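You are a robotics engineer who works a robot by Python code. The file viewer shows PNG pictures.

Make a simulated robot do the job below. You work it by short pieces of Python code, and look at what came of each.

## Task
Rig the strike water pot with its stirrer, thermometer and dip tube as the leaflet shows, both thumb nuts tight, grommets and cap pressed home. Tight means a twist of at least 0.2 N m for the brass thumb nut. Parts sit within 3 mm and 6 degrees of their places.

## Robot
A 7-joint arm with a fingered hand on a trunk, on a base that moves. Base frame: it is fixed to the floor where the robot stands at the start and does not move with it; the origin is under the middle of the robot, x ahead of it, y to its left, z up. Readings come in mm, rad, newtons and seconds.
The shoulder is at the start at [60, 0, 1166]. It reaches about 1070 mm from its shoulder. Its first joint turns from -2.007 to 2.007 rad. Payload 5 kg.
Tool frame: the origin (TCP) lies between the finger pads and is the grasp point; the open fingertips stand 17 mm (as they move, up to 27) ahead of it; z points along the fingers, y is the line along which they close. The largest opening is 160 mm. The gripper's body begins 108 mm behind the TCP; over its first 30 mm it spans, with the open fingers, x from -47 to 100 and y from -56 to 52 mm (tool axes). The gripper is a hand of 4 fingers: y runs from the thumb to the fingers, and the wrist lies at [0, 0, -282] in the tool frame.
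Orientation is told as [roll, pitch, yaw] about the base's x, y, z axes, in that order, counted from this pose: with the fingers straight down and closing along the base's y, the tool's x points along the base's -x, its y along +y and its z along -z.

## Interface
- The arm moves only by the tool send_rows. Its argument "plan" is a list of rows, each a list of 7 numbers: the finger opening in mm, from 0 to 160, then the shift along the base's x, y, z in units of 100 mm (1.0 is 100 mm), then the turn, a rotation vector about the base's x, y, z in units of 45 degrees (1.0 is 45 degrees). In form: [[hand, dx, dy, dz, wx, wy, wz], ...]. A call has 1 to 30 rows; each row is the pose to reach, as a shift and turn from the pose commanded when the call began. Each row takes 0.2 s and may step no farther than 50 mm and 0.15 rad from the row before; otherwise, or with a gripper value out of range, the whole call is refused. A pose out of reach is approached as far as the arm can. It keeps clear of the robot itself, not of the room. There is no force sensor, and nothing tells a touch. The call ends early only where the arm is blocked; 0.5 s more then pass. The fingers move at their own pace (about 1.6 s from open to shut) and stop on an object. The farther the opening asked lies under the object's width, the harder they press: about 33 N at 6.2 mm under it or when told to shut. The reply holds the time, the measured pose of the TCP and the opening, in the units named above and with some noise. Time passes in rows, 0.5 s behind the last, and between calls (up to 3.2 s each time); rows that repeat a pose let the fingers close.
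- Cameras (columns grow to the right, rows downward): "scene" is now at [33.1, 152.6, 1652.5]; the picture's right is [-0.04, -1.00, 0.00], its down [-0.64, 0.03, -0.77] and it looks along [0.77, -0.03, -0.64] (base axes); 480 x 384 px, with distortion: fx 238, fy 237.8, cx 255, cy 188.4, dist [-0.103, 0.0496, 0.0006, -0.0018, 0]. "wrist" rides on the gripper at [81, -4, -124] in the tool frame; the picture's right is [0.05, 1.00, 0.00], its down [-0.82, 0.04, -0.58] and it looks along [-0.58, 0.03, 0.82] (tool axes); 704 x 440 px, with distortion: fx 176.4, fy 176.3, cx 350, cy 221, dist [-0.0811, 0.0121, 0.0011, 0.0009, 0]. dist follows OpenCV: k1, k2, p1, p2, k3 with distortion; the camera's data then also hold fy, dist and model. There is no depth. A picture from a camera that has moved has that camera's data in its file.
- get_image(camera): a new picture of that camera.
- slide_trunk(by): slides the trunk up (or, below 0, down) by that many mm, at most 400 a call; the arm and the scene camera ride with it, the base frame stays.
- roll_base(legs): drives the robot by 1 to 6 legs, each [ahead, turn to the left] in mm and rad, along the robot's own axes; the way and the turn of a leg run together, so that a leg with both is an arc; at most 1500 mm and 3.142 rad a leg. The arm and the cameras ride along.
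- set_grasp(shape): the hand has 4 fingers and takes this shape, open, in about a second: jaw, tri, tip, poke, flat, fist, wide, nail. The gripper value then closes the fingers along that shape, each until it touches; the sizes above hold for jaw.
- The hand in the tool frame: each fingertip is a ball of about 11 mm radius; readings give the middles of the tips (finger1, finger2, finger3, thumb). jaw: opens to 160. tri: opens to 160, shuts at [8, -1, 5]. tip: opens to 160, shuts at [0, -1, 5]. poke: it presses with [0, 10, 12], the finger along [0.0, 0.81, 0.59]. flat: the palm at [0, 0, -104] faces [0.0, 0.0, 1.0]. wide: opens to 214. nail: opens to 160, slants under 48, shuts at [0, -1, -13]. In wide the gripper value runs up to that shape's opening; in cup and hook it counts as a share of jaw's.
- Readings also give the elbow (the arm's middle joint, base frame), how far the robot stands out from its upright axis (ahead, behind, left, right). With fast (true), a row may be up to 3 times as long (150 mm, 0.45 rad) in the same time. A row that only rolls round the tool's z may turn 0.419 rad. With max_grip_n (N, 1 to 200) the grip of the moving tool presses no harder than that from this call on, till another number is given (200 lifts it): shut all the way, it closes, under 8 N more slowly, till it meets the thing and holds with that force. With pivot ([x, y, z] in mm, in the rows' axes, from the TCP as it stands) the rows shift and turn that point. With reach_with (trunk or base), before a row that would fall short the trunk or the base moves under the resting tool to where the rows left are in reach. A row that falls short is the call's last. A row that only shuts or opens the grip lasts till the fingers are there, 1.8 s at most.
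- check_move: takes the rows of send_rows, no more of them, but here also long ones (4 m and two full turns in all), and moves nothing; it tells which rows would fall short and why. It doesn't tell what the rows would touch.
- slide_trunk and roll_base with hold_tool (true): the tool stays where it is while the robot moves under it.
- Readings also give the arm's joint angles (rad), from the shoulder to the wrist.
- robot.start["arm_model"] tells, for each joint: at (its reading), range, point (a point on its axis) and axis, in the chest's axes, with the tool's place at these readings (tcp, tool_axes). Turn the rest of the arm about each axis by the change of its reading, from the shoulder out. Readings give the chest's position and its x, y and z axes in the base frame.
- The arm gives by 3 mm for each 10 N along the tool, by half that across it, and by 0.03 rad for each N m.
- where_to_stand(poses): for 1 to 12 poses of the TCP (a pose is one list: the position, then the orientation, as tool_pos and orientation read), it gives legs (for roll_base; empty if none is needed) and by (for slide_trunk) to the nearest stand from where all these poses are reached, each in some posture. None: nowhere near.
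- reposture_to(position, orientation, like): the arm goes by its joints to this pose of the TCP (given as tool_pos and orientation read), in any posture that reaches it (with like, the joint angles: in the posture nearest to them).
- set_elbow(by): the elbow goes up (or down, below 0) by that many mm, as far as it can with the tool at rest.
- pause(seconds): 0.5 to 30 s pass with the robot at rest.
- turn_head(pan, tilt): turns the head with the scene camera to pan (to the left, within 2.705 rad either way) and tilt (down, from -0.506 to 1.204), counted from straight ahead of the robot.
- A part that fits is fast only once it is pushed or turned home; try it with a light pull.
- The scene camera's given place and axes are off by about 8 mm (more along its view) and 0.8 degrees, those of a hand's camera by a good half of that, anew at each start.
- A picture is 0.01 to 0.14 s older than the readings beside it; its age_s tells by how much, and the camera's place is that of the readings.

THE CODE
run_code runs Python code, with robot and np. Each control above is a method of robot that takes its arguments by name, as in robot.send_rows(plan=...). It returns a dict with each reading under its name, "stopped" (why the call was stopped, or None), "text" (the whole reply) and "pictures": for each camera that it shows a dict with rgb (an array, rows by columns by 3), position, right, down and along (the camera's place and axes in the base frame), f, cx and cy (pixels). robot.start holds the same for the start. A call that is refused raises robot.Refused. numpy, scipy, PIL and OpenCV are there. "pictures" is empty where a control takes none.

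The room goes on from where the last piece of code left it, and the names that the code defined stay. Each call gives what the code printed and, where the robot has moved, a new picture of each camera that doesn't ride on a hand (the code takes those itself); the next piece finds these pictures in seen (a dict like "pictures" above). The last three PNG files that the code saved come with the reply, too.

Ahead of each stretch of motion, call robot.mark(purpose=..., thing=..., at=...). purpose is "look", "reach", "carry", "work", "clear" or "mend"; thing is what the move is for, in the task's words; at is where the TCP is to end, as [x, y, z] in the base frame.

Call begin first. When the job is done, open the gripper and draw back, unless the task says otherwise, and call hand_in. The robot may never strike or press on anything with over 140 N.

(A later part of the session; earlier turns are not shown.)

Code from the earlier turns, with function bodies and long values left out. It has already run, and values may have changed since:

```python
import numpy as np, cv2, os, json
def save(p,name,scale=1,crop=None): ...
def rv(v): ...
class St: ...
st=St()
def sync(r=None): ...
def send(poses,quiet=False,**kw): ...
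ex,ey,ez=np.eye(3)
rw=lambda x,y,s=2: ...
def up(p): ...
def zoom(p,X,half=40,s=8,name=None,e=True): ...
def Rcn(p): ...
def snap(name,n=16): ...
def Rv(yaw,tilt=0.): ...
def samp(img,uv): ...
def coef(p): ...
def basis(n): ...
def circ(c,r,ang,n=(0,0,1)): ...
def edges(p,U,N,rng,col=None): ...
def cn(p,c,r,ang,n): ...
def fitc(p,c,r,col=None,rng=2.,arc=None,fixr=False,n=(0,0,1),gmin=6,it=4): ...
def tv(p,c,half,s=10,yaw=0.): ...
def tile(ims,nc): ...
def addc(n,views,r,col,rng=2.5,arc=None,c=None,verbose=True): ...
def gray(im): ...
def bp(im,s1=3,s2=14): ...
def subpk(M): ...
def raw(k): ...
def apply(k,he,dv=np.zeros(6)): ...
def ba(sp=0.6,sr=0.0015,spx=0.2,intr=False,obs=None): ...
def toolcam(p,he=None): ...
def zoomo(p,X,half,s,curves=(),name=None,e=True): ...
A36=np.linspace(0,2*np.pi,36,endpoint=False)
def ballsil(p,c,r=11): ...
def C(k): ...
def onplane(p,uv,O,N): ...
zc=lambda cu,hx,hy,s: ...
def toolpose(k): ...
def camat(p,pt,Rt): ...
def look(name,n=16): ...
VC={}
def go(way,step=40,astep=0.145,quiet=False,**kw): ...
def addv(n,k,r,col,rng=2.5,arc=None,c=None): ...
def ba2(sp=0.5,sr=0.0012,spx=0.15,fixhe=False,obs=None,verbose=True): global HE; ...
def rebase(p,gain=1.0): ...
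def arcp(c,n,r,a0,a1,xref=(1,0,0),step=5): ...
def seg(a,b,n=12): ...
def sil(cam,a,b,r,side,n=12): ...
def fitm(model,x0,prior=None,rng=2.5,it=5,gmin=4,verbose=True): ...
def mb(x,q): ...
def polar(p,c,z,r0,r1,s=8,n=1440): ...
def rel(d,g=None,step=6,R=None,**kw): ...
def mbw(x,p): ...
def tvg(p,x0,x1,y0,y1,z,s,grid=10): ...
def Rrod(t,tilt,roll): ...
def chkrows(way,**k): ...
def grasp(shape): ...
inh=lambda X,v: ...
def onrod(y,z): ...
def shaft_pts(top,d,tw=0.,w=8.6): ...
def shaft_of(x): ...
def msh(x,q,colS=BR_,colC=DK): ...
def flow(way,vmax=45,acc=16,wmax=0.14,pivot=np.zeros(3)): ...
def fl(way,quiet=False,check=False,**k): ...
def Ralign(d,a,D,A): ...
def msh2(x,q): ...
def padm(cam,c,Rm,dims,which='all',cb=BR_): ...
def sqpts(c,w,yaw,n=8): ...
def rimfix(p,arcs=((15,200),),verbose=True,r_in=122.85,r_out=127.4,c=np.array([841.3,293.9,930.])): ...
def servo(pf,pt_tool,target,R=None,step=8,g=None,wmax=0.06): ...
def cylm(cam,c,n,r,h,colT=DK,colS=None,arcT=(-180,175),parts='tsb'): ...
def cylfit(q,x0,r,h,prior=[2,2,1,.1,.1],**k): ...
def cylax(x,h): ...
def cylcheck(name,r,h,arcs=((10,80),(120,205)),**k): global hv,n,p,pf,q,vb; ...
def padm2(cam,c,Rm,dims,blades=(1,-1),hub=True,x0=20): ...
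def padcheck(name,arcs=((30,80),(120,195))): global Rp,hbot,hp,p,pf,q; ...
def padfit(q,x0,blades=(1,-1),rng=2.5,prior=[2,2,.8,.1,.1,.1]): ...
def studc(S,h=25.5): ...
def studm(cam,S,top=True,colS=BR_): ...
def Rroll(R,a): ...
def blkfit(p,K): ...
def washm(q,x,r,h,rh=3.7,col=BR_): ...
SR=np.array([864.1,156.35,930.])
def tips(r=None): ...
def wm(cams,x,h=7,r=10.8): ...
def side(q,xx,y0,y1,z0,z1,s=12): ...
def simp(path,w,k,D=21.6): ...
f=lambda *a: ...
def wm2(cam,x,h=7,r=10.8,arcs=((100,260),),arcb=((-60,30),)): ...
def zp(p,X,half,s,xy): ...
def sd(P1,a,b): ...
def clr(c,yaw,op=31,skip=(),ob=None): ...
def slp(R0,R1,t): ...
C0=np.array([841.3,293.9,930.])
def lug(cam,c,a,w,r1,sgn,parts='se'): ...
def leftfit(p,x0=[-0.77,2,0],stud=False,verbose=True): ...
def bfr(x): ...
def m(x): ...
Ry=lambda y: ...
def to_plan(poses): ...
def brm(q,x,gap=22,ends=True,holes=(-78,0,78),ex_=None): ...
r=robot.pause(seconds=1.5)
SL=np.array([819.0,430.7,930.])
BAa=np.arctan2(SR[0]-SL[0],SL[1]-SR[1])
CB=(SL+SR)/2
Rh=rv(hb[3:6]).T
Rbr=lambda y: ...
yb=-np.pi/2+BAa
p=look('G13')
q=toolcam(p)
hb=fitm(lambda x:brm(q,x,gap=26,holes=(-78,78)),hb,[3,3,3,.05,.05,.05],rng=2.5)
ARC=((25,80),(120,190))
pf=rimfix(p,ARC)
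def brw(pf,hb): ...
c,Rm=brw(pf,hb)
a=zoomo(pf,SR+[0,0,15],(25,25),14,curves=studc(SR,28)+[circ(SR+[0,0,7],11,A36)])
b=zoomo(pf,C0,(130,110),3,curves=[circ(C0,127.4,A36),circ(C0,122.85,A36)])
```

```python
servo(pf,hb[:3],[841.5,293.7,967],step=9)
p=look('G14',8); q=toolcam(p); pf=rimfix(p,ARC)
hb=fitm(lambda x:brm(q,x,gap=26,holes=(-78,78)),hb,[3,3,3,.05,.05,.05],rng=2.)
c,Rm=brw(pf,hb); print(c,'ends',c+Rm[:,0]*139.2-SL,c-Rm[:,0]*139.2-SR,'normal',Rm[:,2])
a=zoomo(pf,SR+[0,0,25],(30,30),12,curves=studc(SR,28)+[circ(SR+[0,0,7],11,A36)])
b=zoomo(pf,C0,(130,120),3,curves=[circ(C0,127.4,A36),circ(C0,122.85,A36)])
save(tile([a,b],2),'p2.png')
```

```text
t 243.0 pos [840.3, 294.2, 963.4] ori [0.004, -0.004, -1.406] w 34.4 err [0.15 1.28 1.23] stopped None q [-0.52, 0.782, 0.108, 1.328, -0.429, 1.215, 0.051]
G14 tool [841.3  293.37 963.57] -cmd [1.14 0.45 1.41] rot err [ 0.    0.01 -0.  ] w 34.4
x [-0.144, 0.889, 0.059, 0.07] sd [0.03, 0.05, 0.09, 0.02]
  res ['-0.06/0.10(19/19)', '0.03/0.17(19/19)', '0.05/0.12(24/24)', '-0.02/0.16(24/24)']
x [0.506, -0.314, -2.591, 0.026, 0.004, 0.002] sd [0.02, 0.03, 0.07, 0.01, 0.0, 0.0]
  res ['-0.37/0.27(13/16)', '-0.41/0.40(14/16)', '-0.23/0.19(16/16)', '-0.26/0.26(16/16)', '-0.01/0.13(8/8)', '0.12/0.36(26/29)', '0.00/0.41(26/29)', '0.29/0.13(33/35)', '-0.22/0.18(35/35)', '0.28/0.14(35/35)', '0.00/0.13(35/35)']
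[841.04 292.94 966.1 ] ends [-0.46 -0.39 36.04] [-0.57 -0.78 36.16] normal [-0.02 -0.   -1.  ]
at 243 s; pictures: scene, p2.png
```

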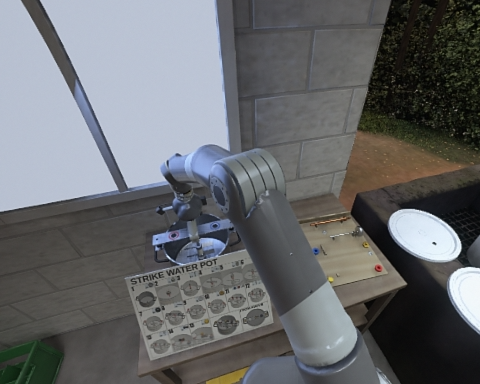

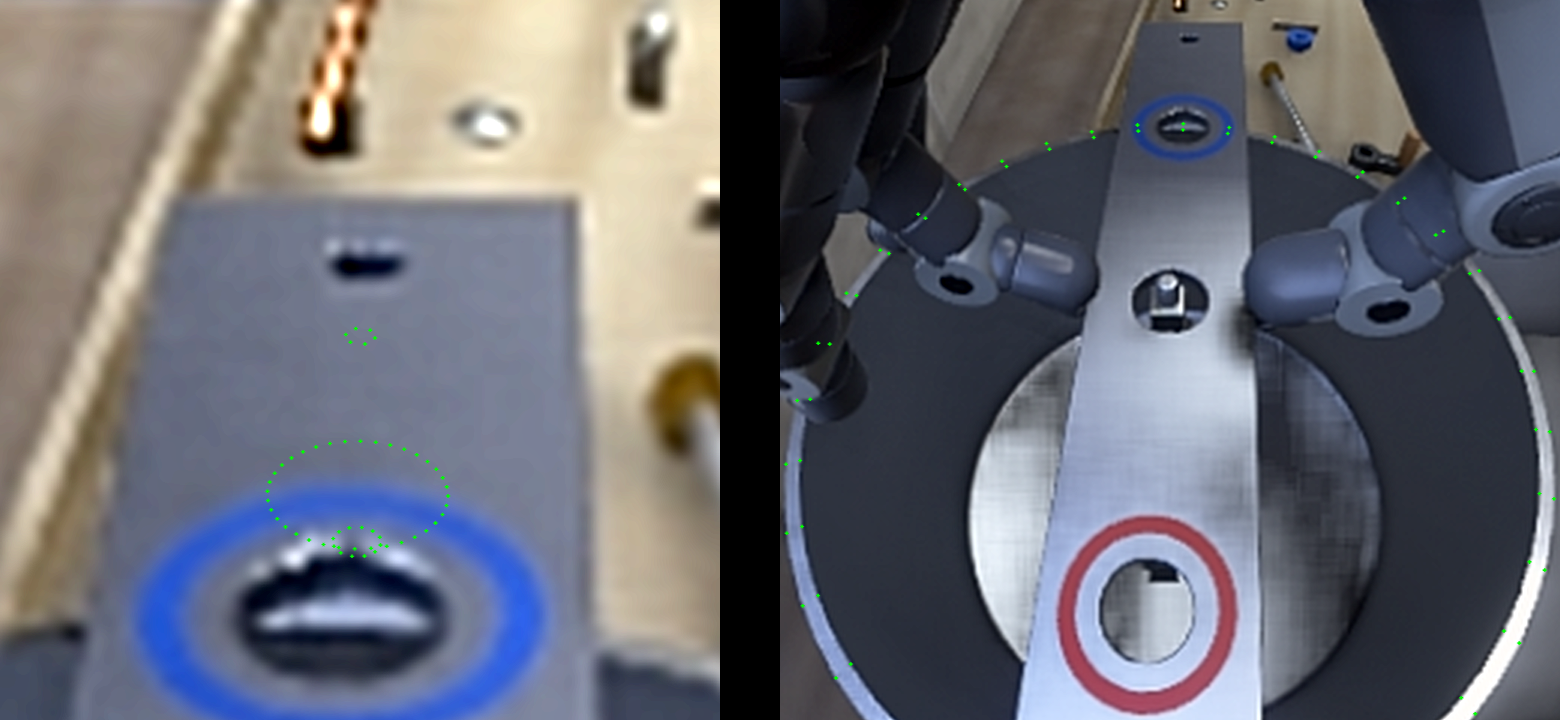

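```python
go([(st.p+[0.5,0.6,-2],None,None,3),(st.p+[0.5,0.6,-12],None,None,3.4)])
p=look('G15',8); q=toolcam(p); pf=rimfix(p,((40,75),(122,185)))
hb=fitm(lambda x:brm(q,x,gap=26,holes=(-78,78)),hb,[3,3,3,.05,.05,.05],rng=2.)
c,Rm=brw(pf,hb); print(c,'ends',c+Rm[:,0]*139.2-SL,c-Rm[:,0]*139.2-SR,'normal',Rm[:,2])
a=zoomo(pf,SR+[0,0,25],(30,30),12,curves=studc(SR,28)[1:])
b=zoomo(pf,C0,(130,120),3,curves=[circ(C0,127.4,A36),circ(C0,122.85,A36)])
save(tile([a,b],2),'p2.png')
```

```text
t 244.0 pos [842.2, 295.3, 951.0] ori [0.003, -0.005, -1.41] w 34.4 err [1.55 1.78 0.83] stopped None q [-0.52, 0.799, 0.108, 1.33, -0.424, 1.192, 0.061]
G15 tool [842.38 294.21 950.93] -cmd [1.72 0.69 0.76] rot err [ 0.    0.01 -0.  ] w 34.4
x [0.179, 0.778, -0.273, 0.07] sd [0.04, 0.06, 0.11, 0.02]
  res ['-0.06/0.13(12/12)', '0.02/0.13(12/12)', '0.02/0.20(22/22)', '-0.01/0.15(22/22)']
x [0.505, -0.297, -2.561, 0.025, 0.004, 0.001] sd [0.02, 0.03, 0.07, 0.0, 0.0, 0.0]
  res ['-0.43/0.22(14/16)', '-0.22/0.37(15/16)', '-0.23/0.22(16/16)', '-0.23/0.26(16/16)', '0.02/0.08(8/8)', '0.31/0.35(27/29)', '-0.01/0.40(26/29)', '0.23/0.12(33/35)', '-0.17/0.17(35/35)', '0.25/0.15(35/35)', '-0.01/0.13(35/35)']
[841.81 293.89 953.76] ends [ 0.63  0.61 23.61] [-0.11  0.12 23.91] normal [-0.02 -0.   -1.  ]
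at 244 s; pictures: scene, p2.png
```

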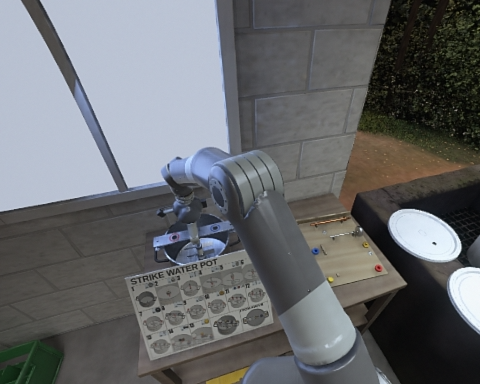

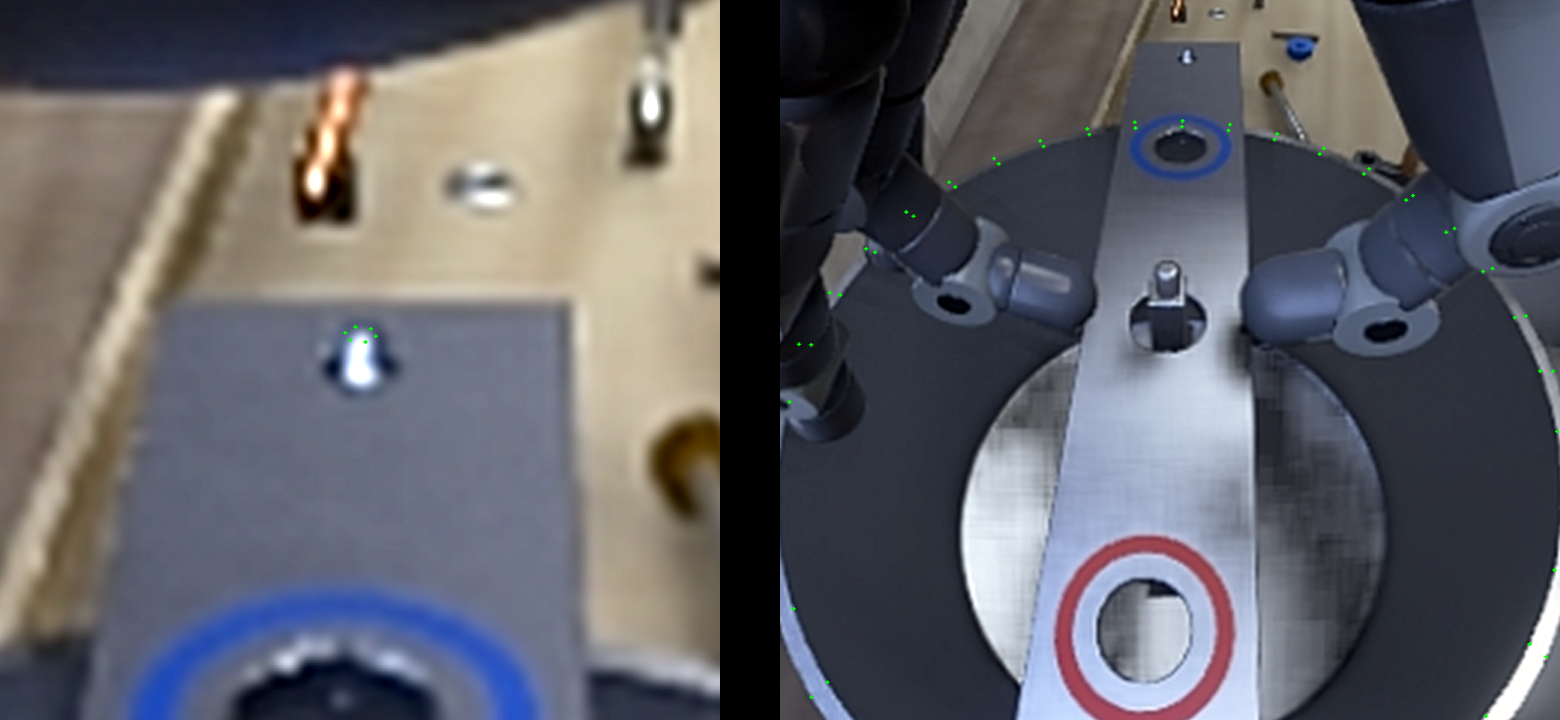

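```python
p0=st.p+[-0.3,-0.3,-9.6]; R0_=st.R.copy()
send([(p0+[0,0,5],R0_,0),(p0+[0,0,1.5],R0_,0),(p0,R0_,0)],quiet=True)
p=look('G16',6); q=toolcam(p); pf=rimfix(p,((45,70),(125,180)))
hb=fitm(lambda x:brm(q,x,gap=26,holes=(-78,78)),hb,[3,3,3,.05,.05,.05],rng=2.); c,Rm=brw(pf,hb); print(c,Rm[:,2])
for y in np.arange(-0.5,0.5,0.05): print(round(y,2),clr([912.4,-278.8],y,29,skip=('w1',)))
save(tvg(VC['K22'],660,900,-490,-380,768,5),'p1.png')
```

```text
G16 tool [841.52 294.38 942.29] -cmd [1.17 1.16 1.72] rot err [ 0.    0.01 -0.  ] w 34.4
x [-0.713, 1.354, 0.036, 0.086] sd [0.04, 0.07, 0.12, 0.02]
  res ['-0.07/0.08(9/9)', '0.05/0.13(9/9)', '0.02/0.13(19/19)', '-0.06/0.16(19/19)']
x [0.505, -0.325, -2.547, 0.028, 0.004, 0.002] sd [0.02, 0.03, 0.07, 0.0, 0.0, 0.0]
  res ['-0.37/0.19(14/16)', '-0.18/0.42(15/16)', '-0.20/0.19(16/16)', '-0.23/0.30(16/16)', '0.06/0.39(8/8)', '0.10/0.32(25/29)', '-0.01/0.40(26/29)', '0.22/0.16(33/35)', '-0.14/0.17(35/35)', '0.23/0.14(35/35)', '-0.03/0.13(35/35)']
[841.82 293.49 944.8 ] [-0.02 -0.01 -1.  ]
-0.5 [(np.float64(-15.1), 'i3-lip'), (np.float64(-0.9), 'f2-tube'), (np.float64(0.2), 'f2-trest')]
-0.45 [(np.float64(-15.4), 'i3-lip'), (np.float64(1.4), 'f2-tube'), (np.float64(2.2), 'f2-trest')]
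-0.4 [(np.float64(-15.5), 'i3-lip'), (np.float64(3.7), 'f2-tube'), (np.float64(4.0), 'i1-rest')]
-0.35 [(np.float64(-14.4), 'i3-lip'), (np.float64(6.0), 'f2-trest'), (np.float64(6.1), 'f2-tube')]
-0.3 [(np.float64(-8.9), 'i3-lip'), (np.float64(2.2), 'i1-cradle'), (np.float64(7.9), 'f2-trest')]
-0.25 [(np.float64(-3.4), 'i3-lip'), (np.float64(-0.6), 'i1-cradle'), (np.float64(9.7), 'f2-trest')]
-0.2 [(np.float64(-1.0), 'i1-cradle'), (np.float64(2.4), 'i3-lip'), (np.float64(11.4), 'f2-trest')]
-0.15 [(np.float64(-0.9), 'i1-cradle'), (np.float64(8.3), 'i3-lip'), (np.float64(9.9), 'i3-rest')]
-0.1 [(np.float64(-0.5), 'i1-cradle'), (np.float64(7.2), 'i3-rest'), (np.float64(14.3), 'i3-lip')]
-0.05 [(np.float64(0.3), 'i1-cradle'), (np.float64(5.3), 'i3-rest'), (np.float64(16.2), 'f2-trest')]
-0.0 [(np.float64(2.5), 'i1-cradle'), (np.float64(3.6), 'i3-rest'), (np.float64(17.6), 'f2-trest')]
0.05 [(np.float64(3.6), 'i3-rest'), (np.float64(6.7), 'i1-cradle'), (np.float64(13.8), 'i3-cradle')]
0.1 [(np.float64(6.0), 'i3-rest'), (np.float64(8.0), 'i3-cradle'), (np.float64(12.1), 'i1-cradle')]
0.15 [(np.float64(3.1), 'i3-cradle'), (np.float64(10.2), 'i3-rest'), (np.float64(18.0), 'i1-cradle')]
0.2 [(np.float64(-0.2), 'i3-cradle'), (np.float64(15.4), 'i3-rest'), (np.float64(19.2), 'th-tube')]
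0.25 [(np.float64(-1.0), 'i3-cradle'), (np.float64(16.7), 'th-tube'), (np.float64(19.2), 'i3-nut1')]
0.3 [(np.float64(-0.9), 'i3-cradle'), (np.float64(14.2), 'th-tube'), (np.float64(19.6), 'i3-nut1')]
0.35 [(np.float64(-0.6), 'i3-cradle'), (np.float64(11.7), 'th-tube'), (np.float64(14.5), 'i1-gblue')]
0.4 [(np.float64(0.1), 'i3-cradle'), (np.float64(8.7), 'i1-gblue'), (np.float64(9.3), 'th-tube')]
0.45 [(np.float64(1.8), 'i3-cradle'), (np.float64(2.8), 'i1-gblue'), (np.float64(6.9), 'th-tube')]
at 245 s; pictures: scene, p1.png
```

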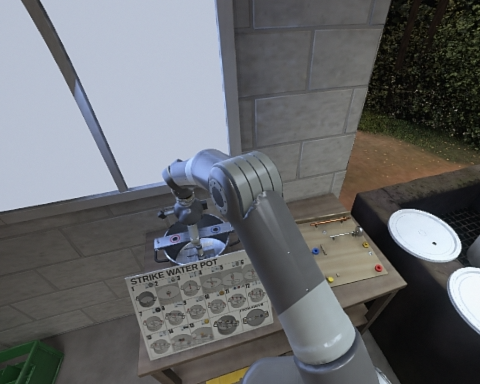

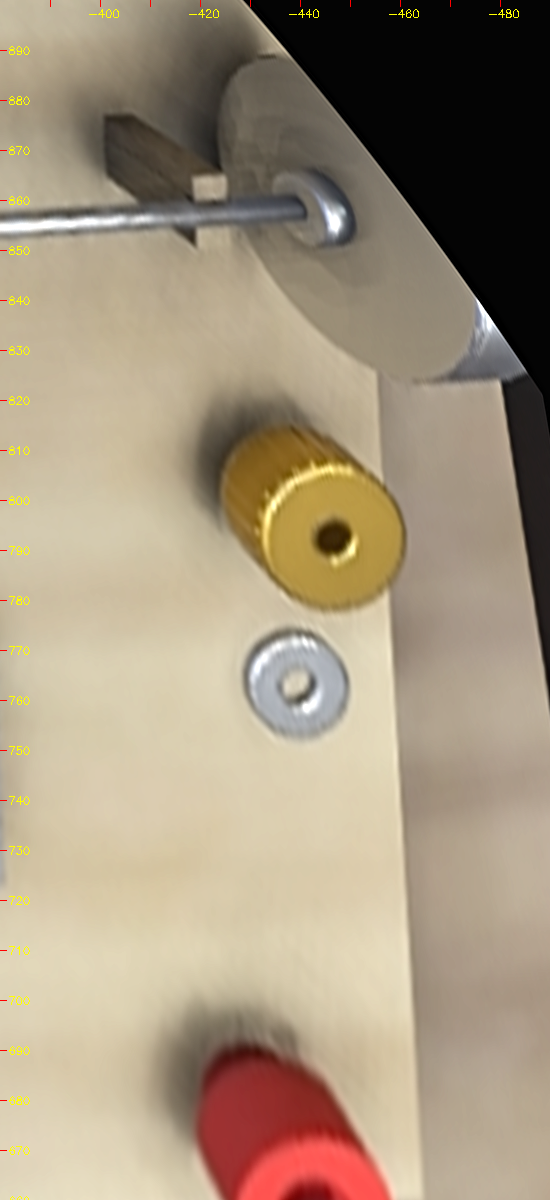

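```python
robot.mark(purpose='clear',thing='bridge',at=[841,294,990])
p0=st.p+[0,0,-1]
send([(p0,R0_,0),(p0,R0_,47),(p0+[0,0,6],R0_,47),(p0+[0,0,24],R0_,47),(p0+[0,0,48],R0_,47)],quiet=True)
p=look('G17',6); q=toolcam(p); pf=rimfix(p,ARC)
hb2=fitm(lambda x:brm(q,x,gap=26,holes=(-78,78)),[0.5,-0.3,47,0,0,0],[3,3,3,.05,.05,.05],rng=3.); c,Rm=brw(pf,hb2); print(c,Rm)
save(up(p),'p2.png',2)
W1=np.array([912.4,-278.8,767.]); Rg=Rv(0.1)
robot.mark(purpose='reach',thing='steel washer',at=[912,-277,766])
fl([([852,180,1005],Rv(-1.15),29),([885,-60,950],Rv(-0.5),29),(W1+[-3,25,75],Rv(0.05),29),(W1+[0,0,30]-Rg@[0,-1,0],Rg,29)],check=True)
p=look('E1'); print(st.last['fingertips']); save(up(p),'p1.png',2)
```

```text
G17 tool [841.08 292.47 988.16] -cmd [ 0.72 -0.75  0.6 ] rot err [ 0.    0.01 -0.  ] w 49.0
x [-0.417, 0.981, 0.521, 0.056] sd [0.04, 0.06, 0.12, 0.02]
  res ['-0.07/0.12(19/19)', '0.04/0.15(19/19)', '0.03/0.15(24/24)', '-0.01/0.14(24/24)']
x [2.536, 0.01, 44.426, 0.003, 0.007, 0.002] sd [0.03, 0.03, 0.11, 0.01, 0.0, 0.0]
  res ['-0.27/0.21(15/16)', '-0.13/0.39(16/16)', '-0.23/0.16(15/16)', '-0.18/0.36(15/16)', '-0.01/0.23(7/8)', '0.11/0.33(29/29)', '-0.24/0.24(28/29)', '-0.04/0.10(35/35)', '-0.01/0.15(35/35)', '0.13/0.17(35/35)', '0.04/0.10(35/35)']
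[841.29 293.81 943.21] [[-0.16  0.99  0.  ]
 [ 0.99  0.16  0.  ]
 [ 0.    0.   -1.  ]]
t 250.8 pos [913.0, -277.7, 800.5] ori [0.003, -0.001, 0.1] w 27.3 err [0.7 0.1 3.5] stopped None q [0.442, 1.168, 0.302, 1.079, -0.639, 1.101, -2.18]
E1 tool [ 913.09 -277.67  799.61] -cmd [0.79 0.13 2.61] rot err [ 0. -0. -0.] w 27.3
[[29.6, 122.9, -14.1], [0.2, 25.1, -11.9], [-29.5, 125.3, -15.7], [-0.1, -27.4, -13.4]]
at 251 s; pictures: scene, p2.png, p1.png
```

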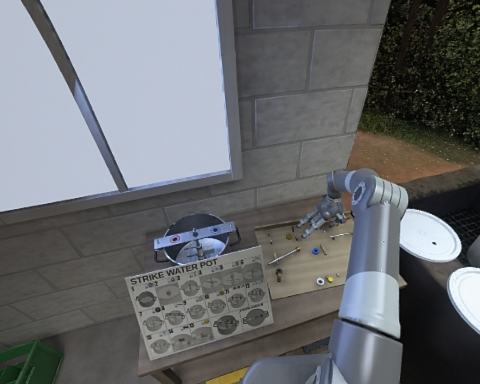

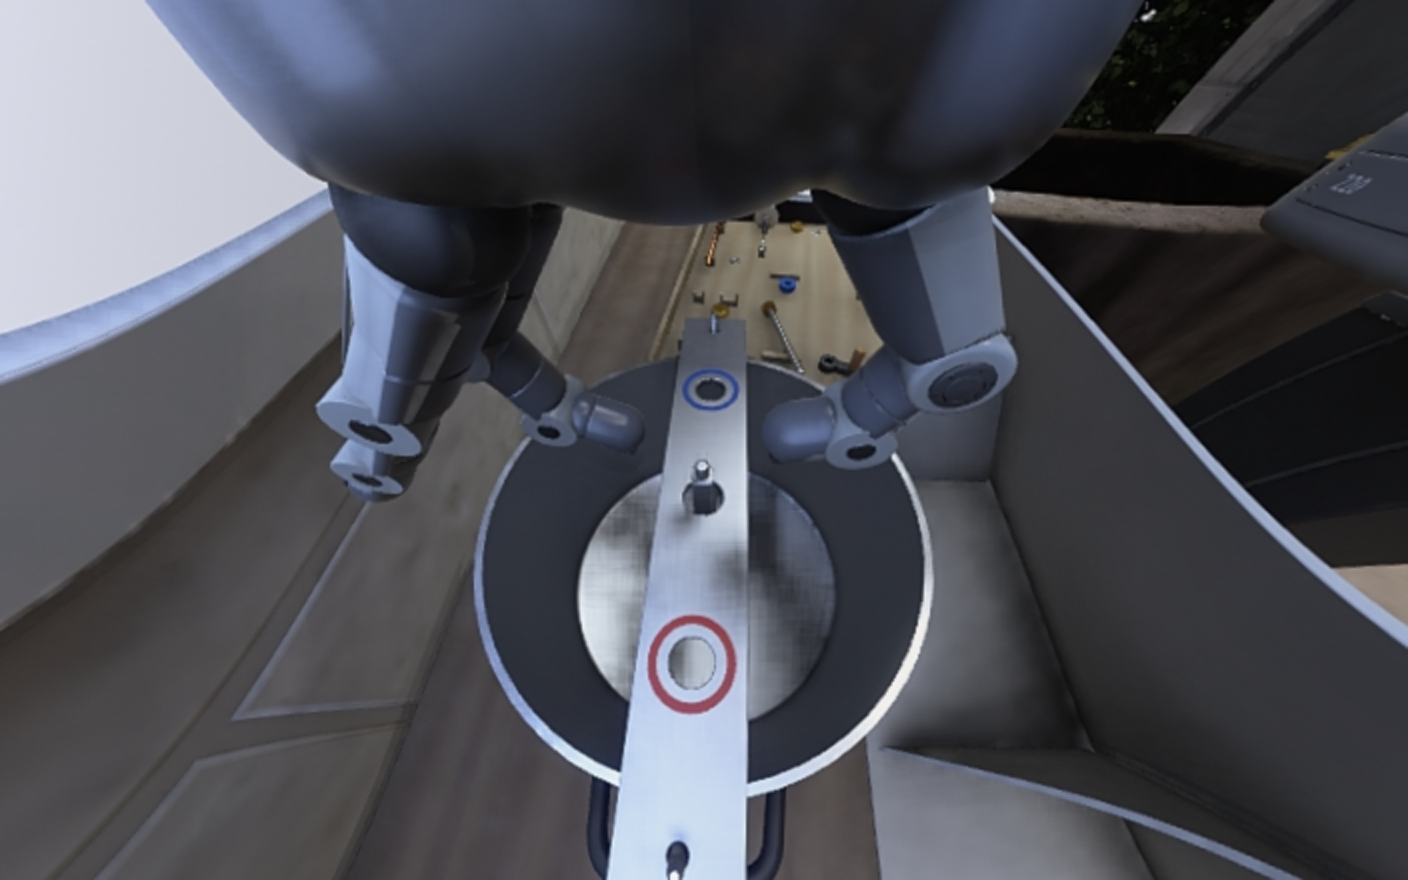

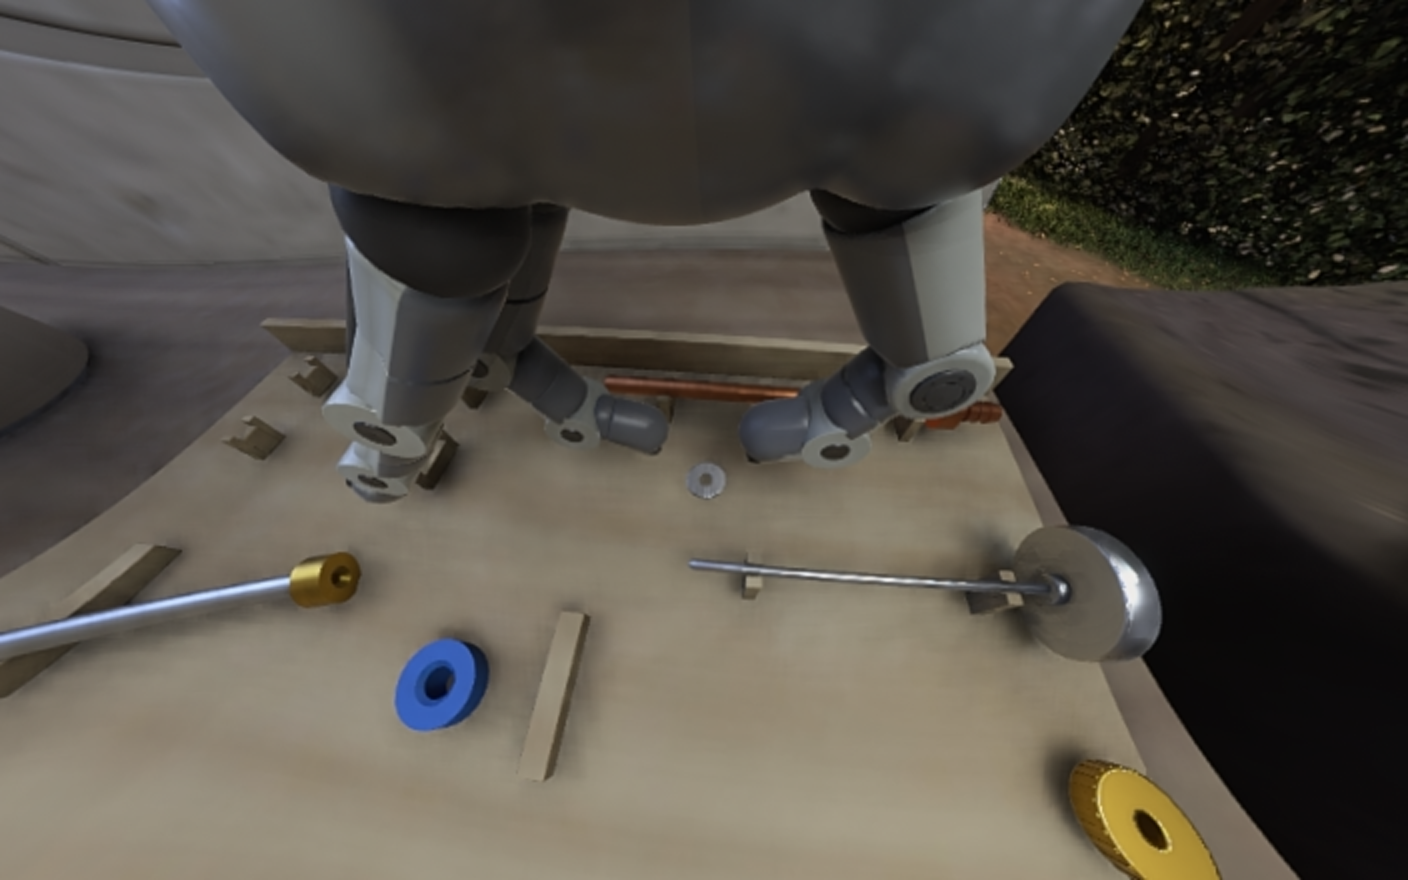

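```python
def m(x):
    o=[]
    for k in('E1','K22','K21','K16'):
        o+=[(VC[k],arcp(x[:3],ez,x[3],-175,175,ex,10),None,x[:3])]
    return o
xw=fitm(m,[912.6,-278.8,768.5,10],[2,2,2,1],rng=1.5)
c,r,e,f_,E=fitc(p,xw[:3],xw[3],None,rng=1.5); print(c,r,e,f_,inh(c,p))
ims=[zoomo(VC[k],xw[:3],(16,14),16,curves=[circ(xw[:3],xw[3],A36),circ(xw[:3],3.5,A36[::3])]) for k in('E1','K22','K21','G1','G3','G10')]
save(tile(ims,3),'p1.png')
```

```text
x [913.04, -278.779, 769.171, 9.749] sd [0.05, 0.04, 0.11, 0.03]
  res ['-0.20/0.42(36/36)', '0.07/0.15(36/36)', '-0.00/0.36(36/36)', '0.11/0.37(36/36)']
[ 913.17 -278.75  769.17] 10.059687214877725 0.3373491352177382 1.0 [ 0.08 -1.15 30.43]
at 251 s; pictures: p1.png
```

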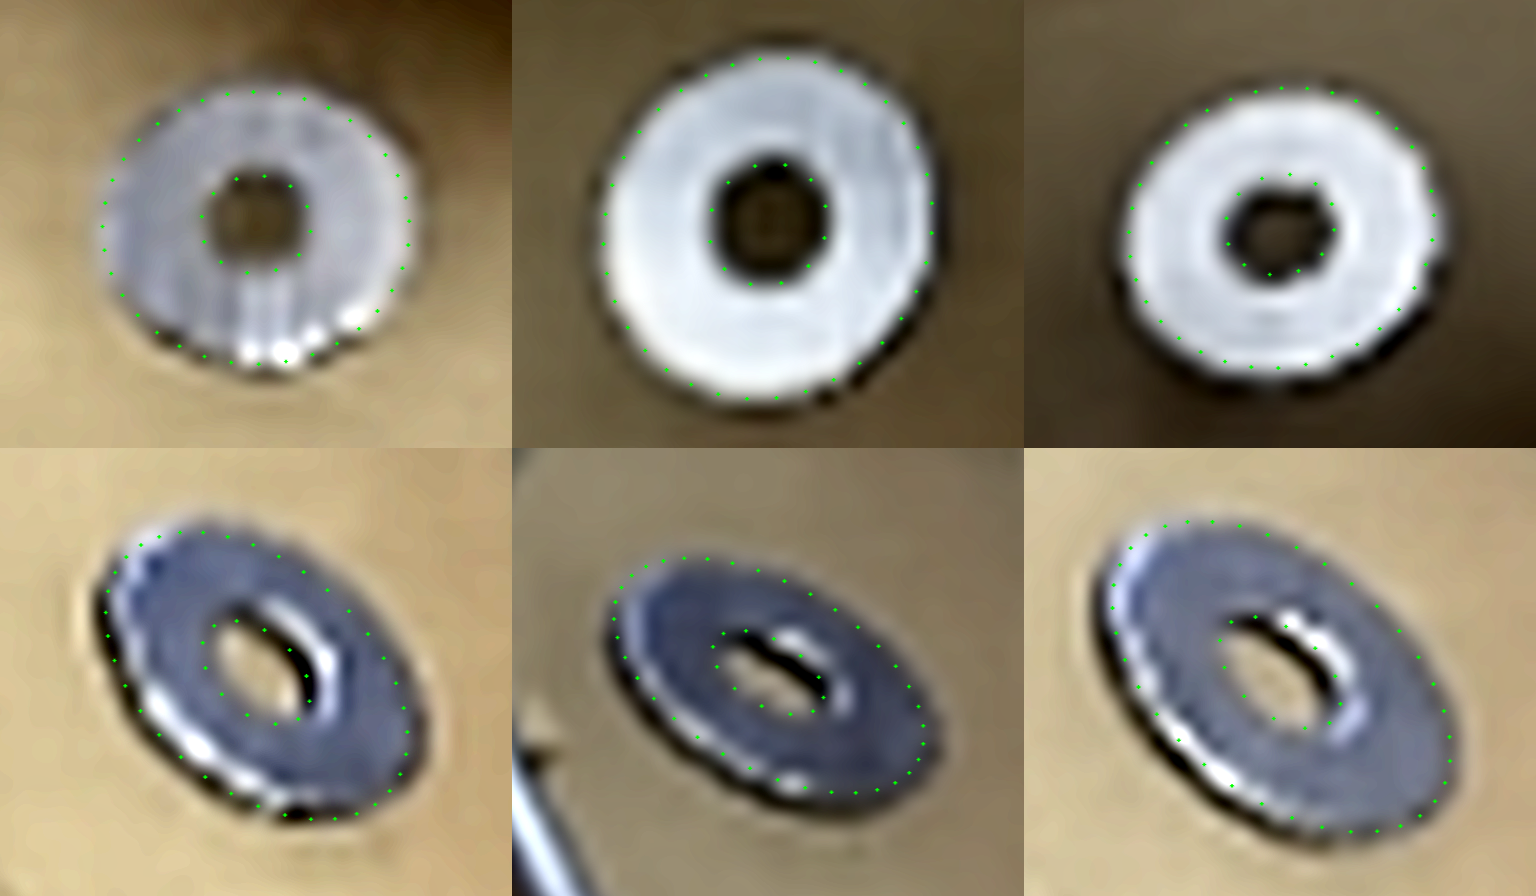

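```python
T=st.p+[0.1,-0.2,0]; T[2]=761.7
go([(T+[0,0,8],Rg,None,14),(T,Rg,None,4)])
p=look('E2',8); q=toolcam(p); print(st.last['fingertips'])
c,r,e,f_,E=fitc(p,[913.1,-278.7,769.2],10.1,None,rng=2); print(c,r,e,f_,inh(c,p))
zoomo(p,c,(60,30),10,curves=[circ(c,r,A36)],name='p1.png');
```

```text
t 251.7 pos [912.7, -276.9, 766.1] ori [0.0, -0.003, 0.097] w 27.8 err [0.3 1.1 4.4] stopped None q [0.433, 1.227, 0.295, 1.051, -0.637, 1.058, -2.159]
E2 tool [ 913.67 -276.59  766.13] -cmd [1.27 1.42 4.43] rot err [ 0. -0. -0.] w 27.8
[[29.6, 122.9, -14.1], [0.2, 25.1, -11.9], [-29.5, 125.3, -15.7], [-0.1, -27.4, -13.4]]
[ 913.38 -278.9   769.2 ] 9.872991382318112 0.28760546554569383 1.0 [ 0.5  -2.27 -3.07]
at 252 s; pictures: scene, p1.png
```

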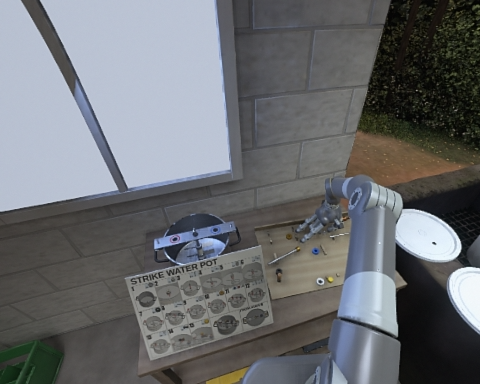

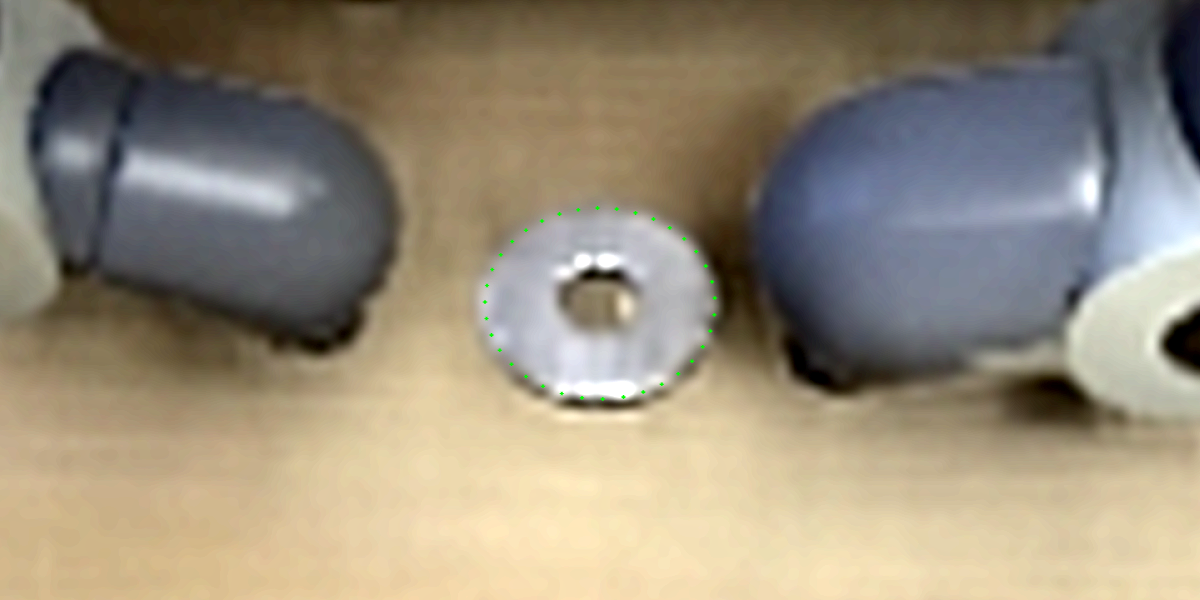

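```python
robot.mark(purpose='carry',thing='steel washer',at=[913,-277,785])
p0=st.p.copy()
send([(p0,Rg,0)]*3,max_grip_n=8); print(st.last['fingertips'])
p=look('E3',2); a=zoomo(toolcam(p),np.array([0,-1.5,-3.]),(45,22),10)
send([(p0+[0,0,6],Rg,0),(p0+[0,0,14],Rg,0),(p0+[0,0,22],Rg,0)]); print(st.last['fingertips'])
p=look('E4',8); q=toolcam(p); b=zoomo(q,np.array([0,-1.5,-3.]),(45,22),10)
save(tile([a,b],1),'p1.png')
```

```text
t 252.8 pos [914.3, -276.2, 766.1] ori [-0.002, -0.005, 0.097] w 11.9 err [1.9 1.8 4.4] stopped None q [0.433, 1.227, 0.293, 1.051, -0.637, 1.056, -2.159]
[[29.6, 122.9, -14.1], [-0.2, 15.0, -12.5], [-29.5, 125.3, -15.7], [-0.3, -19.6, -13.9]]
E3 tool [ 914.49 -276.81  766.11] -cmd [2.09 1.19 4.41] rot err [-0.   -0.01 -0.  ] w 11.9
t 253.9 pos [913.1, -275.9, 786.0] ori [0.002, -0.003, 0.097] w 9.2 err [0.7 2.1 2.3] stopped None q [0.436, 1.189, 0.297, 1.073, -0.635, 1.08, -2.168]
[[30.2, 103.9, 0.1], [0.0, 13.6, -10.4], [-30.4, 103.9, -0.5], [0.4, -19.5, -13.5]]
E4 tool [ 913.53 -276.02  785.48] -cmd [1.13 1.99 1.78] rot err [ 0. -0. -0.] w 9.2
at 254 s; pictures: scene, p1.png
```

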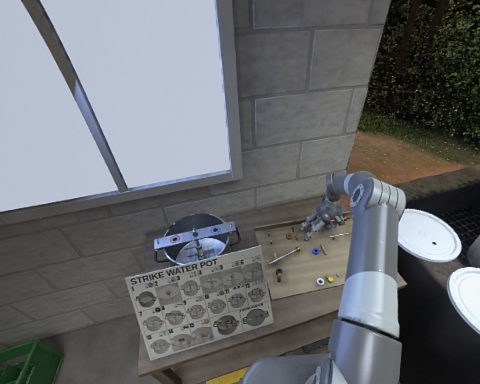

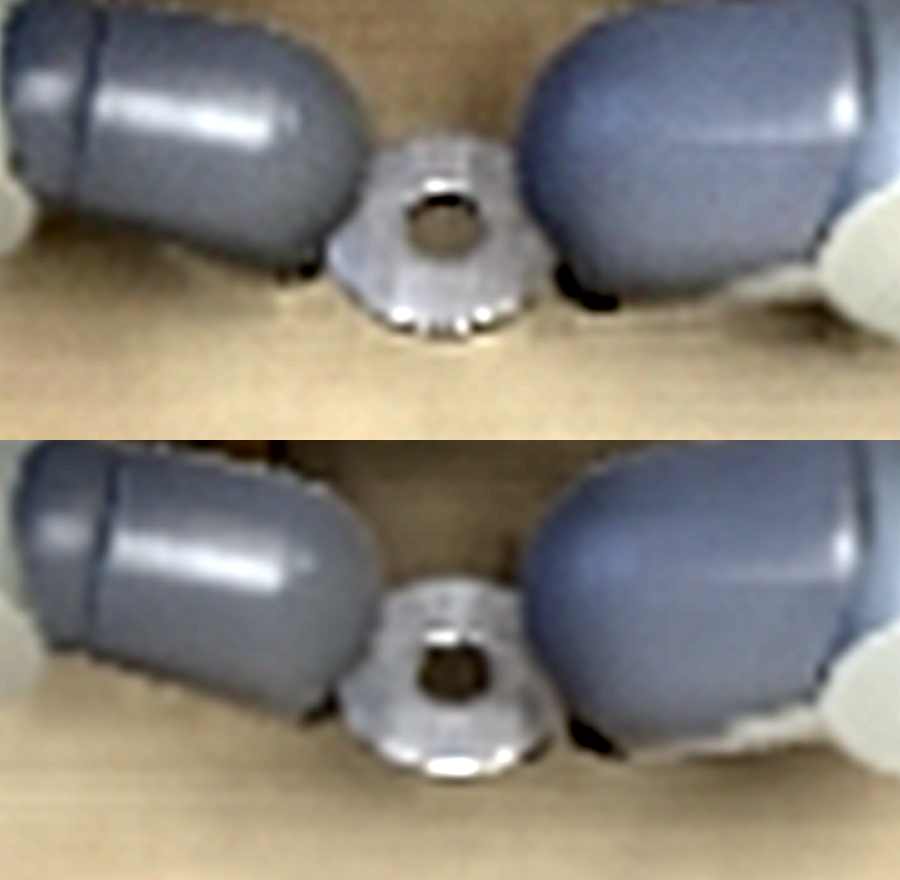

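```python
def swm(q,x,r=10.1):
    c=x[:3]; n=np.array([x[3],x[4],1.]); n/=np.linalg.norm(n)
    return [(q,arcp(c,n,r,145,215,ex,6),None,c),(q,arcp(c+n*1.6,n,r,-60,60,ex,6),None,c),(q,arcp(c+n*.6,n,3.6,-170,170,ex,15),None,c)]
hs=fitm(lambda x:swm(q,x),[0.3,-2.6,-2.8,0,0],[1.5,1.5,.4,.05,.05],rng=2); n,kb=cylax(hs,2.4); print(n,kb)
a=zoomo(q,hs[:3],(25,20),16,curves=fitm.X)
Rt=Rv(-1.405); R0_=st.R.copy(); ZB=943.2
robot.mark(purpose='carry',thing='steel washer onto right stud',at=[864,156,950])
fl([([908,-255,830],slp(R0_,Rt,.08),0),([890,-100,940],slp(R0_,Rt,.5),0),([870,90,992],slp(R0_,Rt,.92),0),([SR[0],SR[1],970],Rt,0)],pivot=kb,check=True,acc=12)
p=look('E5'); q=toolcam(p); print(st.last['fingertips'])
b=zoomo(p,SR+[0,0,30],(25,20),16,curves=studc(SR+[0,0,13.2],14.8))
save(tile([a,b],2),'p2.png'); save(up(p),'p1.png',2)
```

```text
x [0.387, -1.914, -2.428, 0.101, 0.001] sd [0.25, 0.07, 0.38, 0.01, 0.02]
  res ['-0.02/0.06(12/12)', '0.10/0.21(20/21)', '0.17/0.26(23/23)']
[0.1  0.   0.99] [ 0.63 -1.91 -0.04]
t 257.2 pos [865.4, 157.8, 973.1] ori [-0.003, 0.001, -1.402] w 9.2 err [-0.69  1.75  3.14] stopped None q [-0.307, 0.707, 0.099, 1.442, -0.394, 1.175, -0.166]
E5 tool [865.59 156.94 973.08] -cmd [-0.5   0.9   3.12] rot err [0. 0. 0.] w 9.2
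[[29.6, 94.8, 3.5], [0.0, 13.6, -10.4], [-30.7, 95.7, 3.9], [-0.2, -18.5, -14.3]]
at 257 s; pictures: scene, p2.png, p1.png
```

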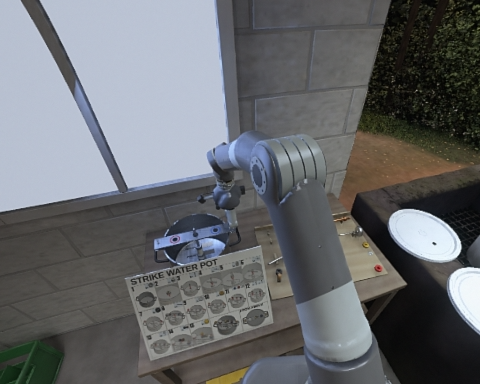

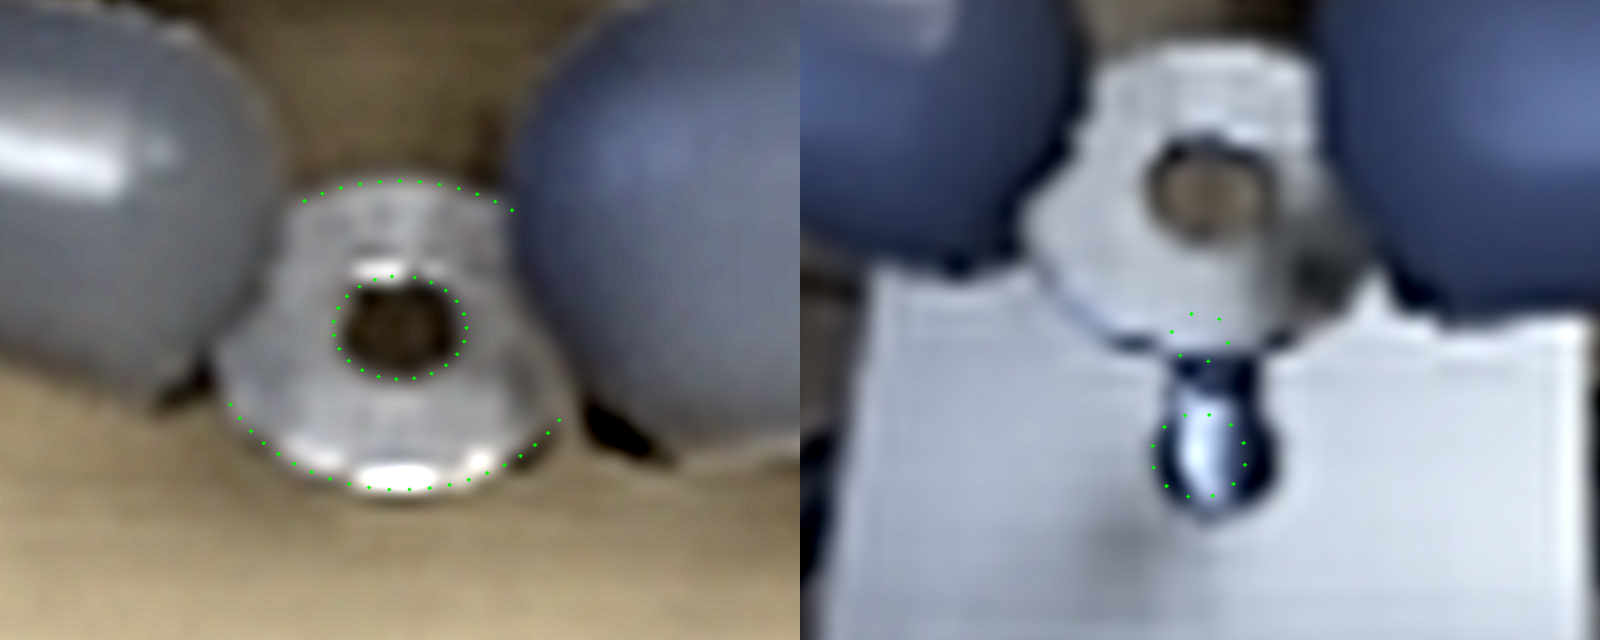

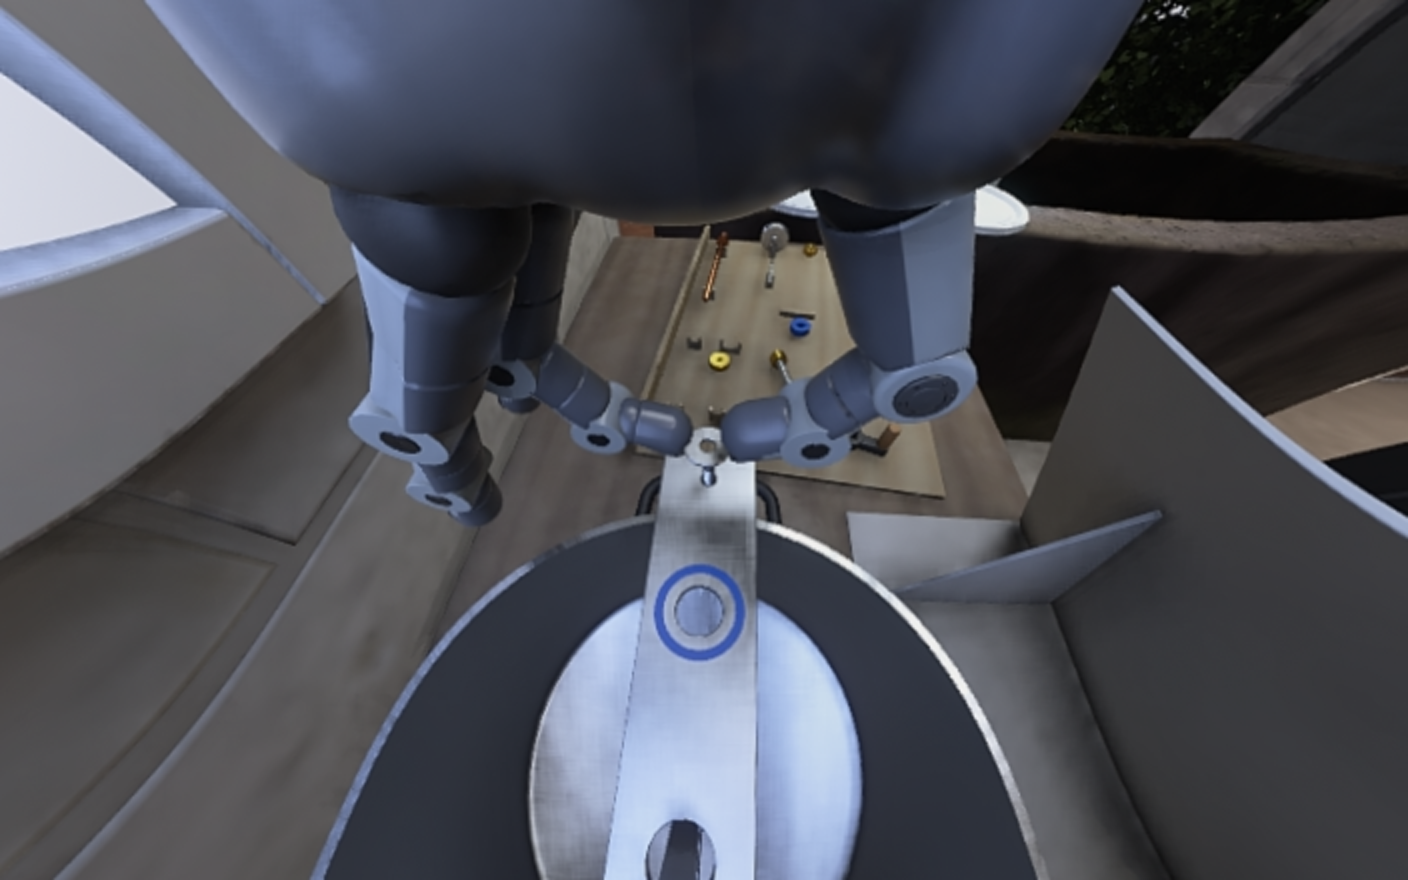

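```python
AR=((205,255),(305,345))
pf=rimfix(p,AR)
hs=fitm(lambda x:swm(q,x),[0.4,-1.9,-2.5,0.05,0],[1.5,1.5,.3,.05,.05],rng=1.5); n,kb=cylax(hs,2.4); print(n,kb,pf['tp']+pf['tR']@kb)
servo(pf,kb,[SR[0],SR[1],960.3],step=7)
p=look('E6',8); q=toolcam(p); pf=rimfix(p,AR); print(pf['tp']+pf['tR']@kb)
a=zoomo(pf,SR+[0,0,26],(20,20),18,curves=studc(SR+[0,0,13.2],14.8))
b=zoomo(pf,SR+[0,0,26],(20,20),18)
save(tile([a,b],2),'p2.png')
```

```text
x [-0.743, -0.307, -0.234, -0.017] sd [0.05, 0.14, 0.18, 0.04]
  res ['0.05/0.09(17/17)', '-0.08/0.08(17/17)', '-0.05/0.10(13/14)', '0.12/0.07(10/14)']
x [0.259, -2.339, -2.418, 0.096, 0.052] sd [0.19, 0.07, 0.29, 0.01, 0.02]
  res ['0.07/0.12(11/12)', '0.07/0.31(20/21)', '-0.30/0.19(21/23)']
[0.1  0.05 0.99] [ 0.49 -2.22 -0.03] [864.07 157.36 973.36]
t 258.1 pos [867.4, 156.4, 958.7] ori [-0.003, 0.001, -1.402] w 9.2 err [1.28 1.36 1.8 ] stopped None q [-0.304, 0.728, 0.099, 1.443, -0.389, 1.147, -0.159]
E6 tool [867.77 155.74 959.07] -cmd [1.65 0.71 2.18] rot err [0. 0. 0.] w 9.2
x [0.062, -0.566, -0.681, -0.006] sd [0.05, 0.14, 0.16, 0.04]
  res ['0.02/0.10(17/17)', '-0.01/0.10(17/17)', '-0.01/0.14(14/14)', '0.13/0.11(8/14)']
[865.44 156.41 959.8 ]
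at 258 s; pictures: scene, p2.png
```

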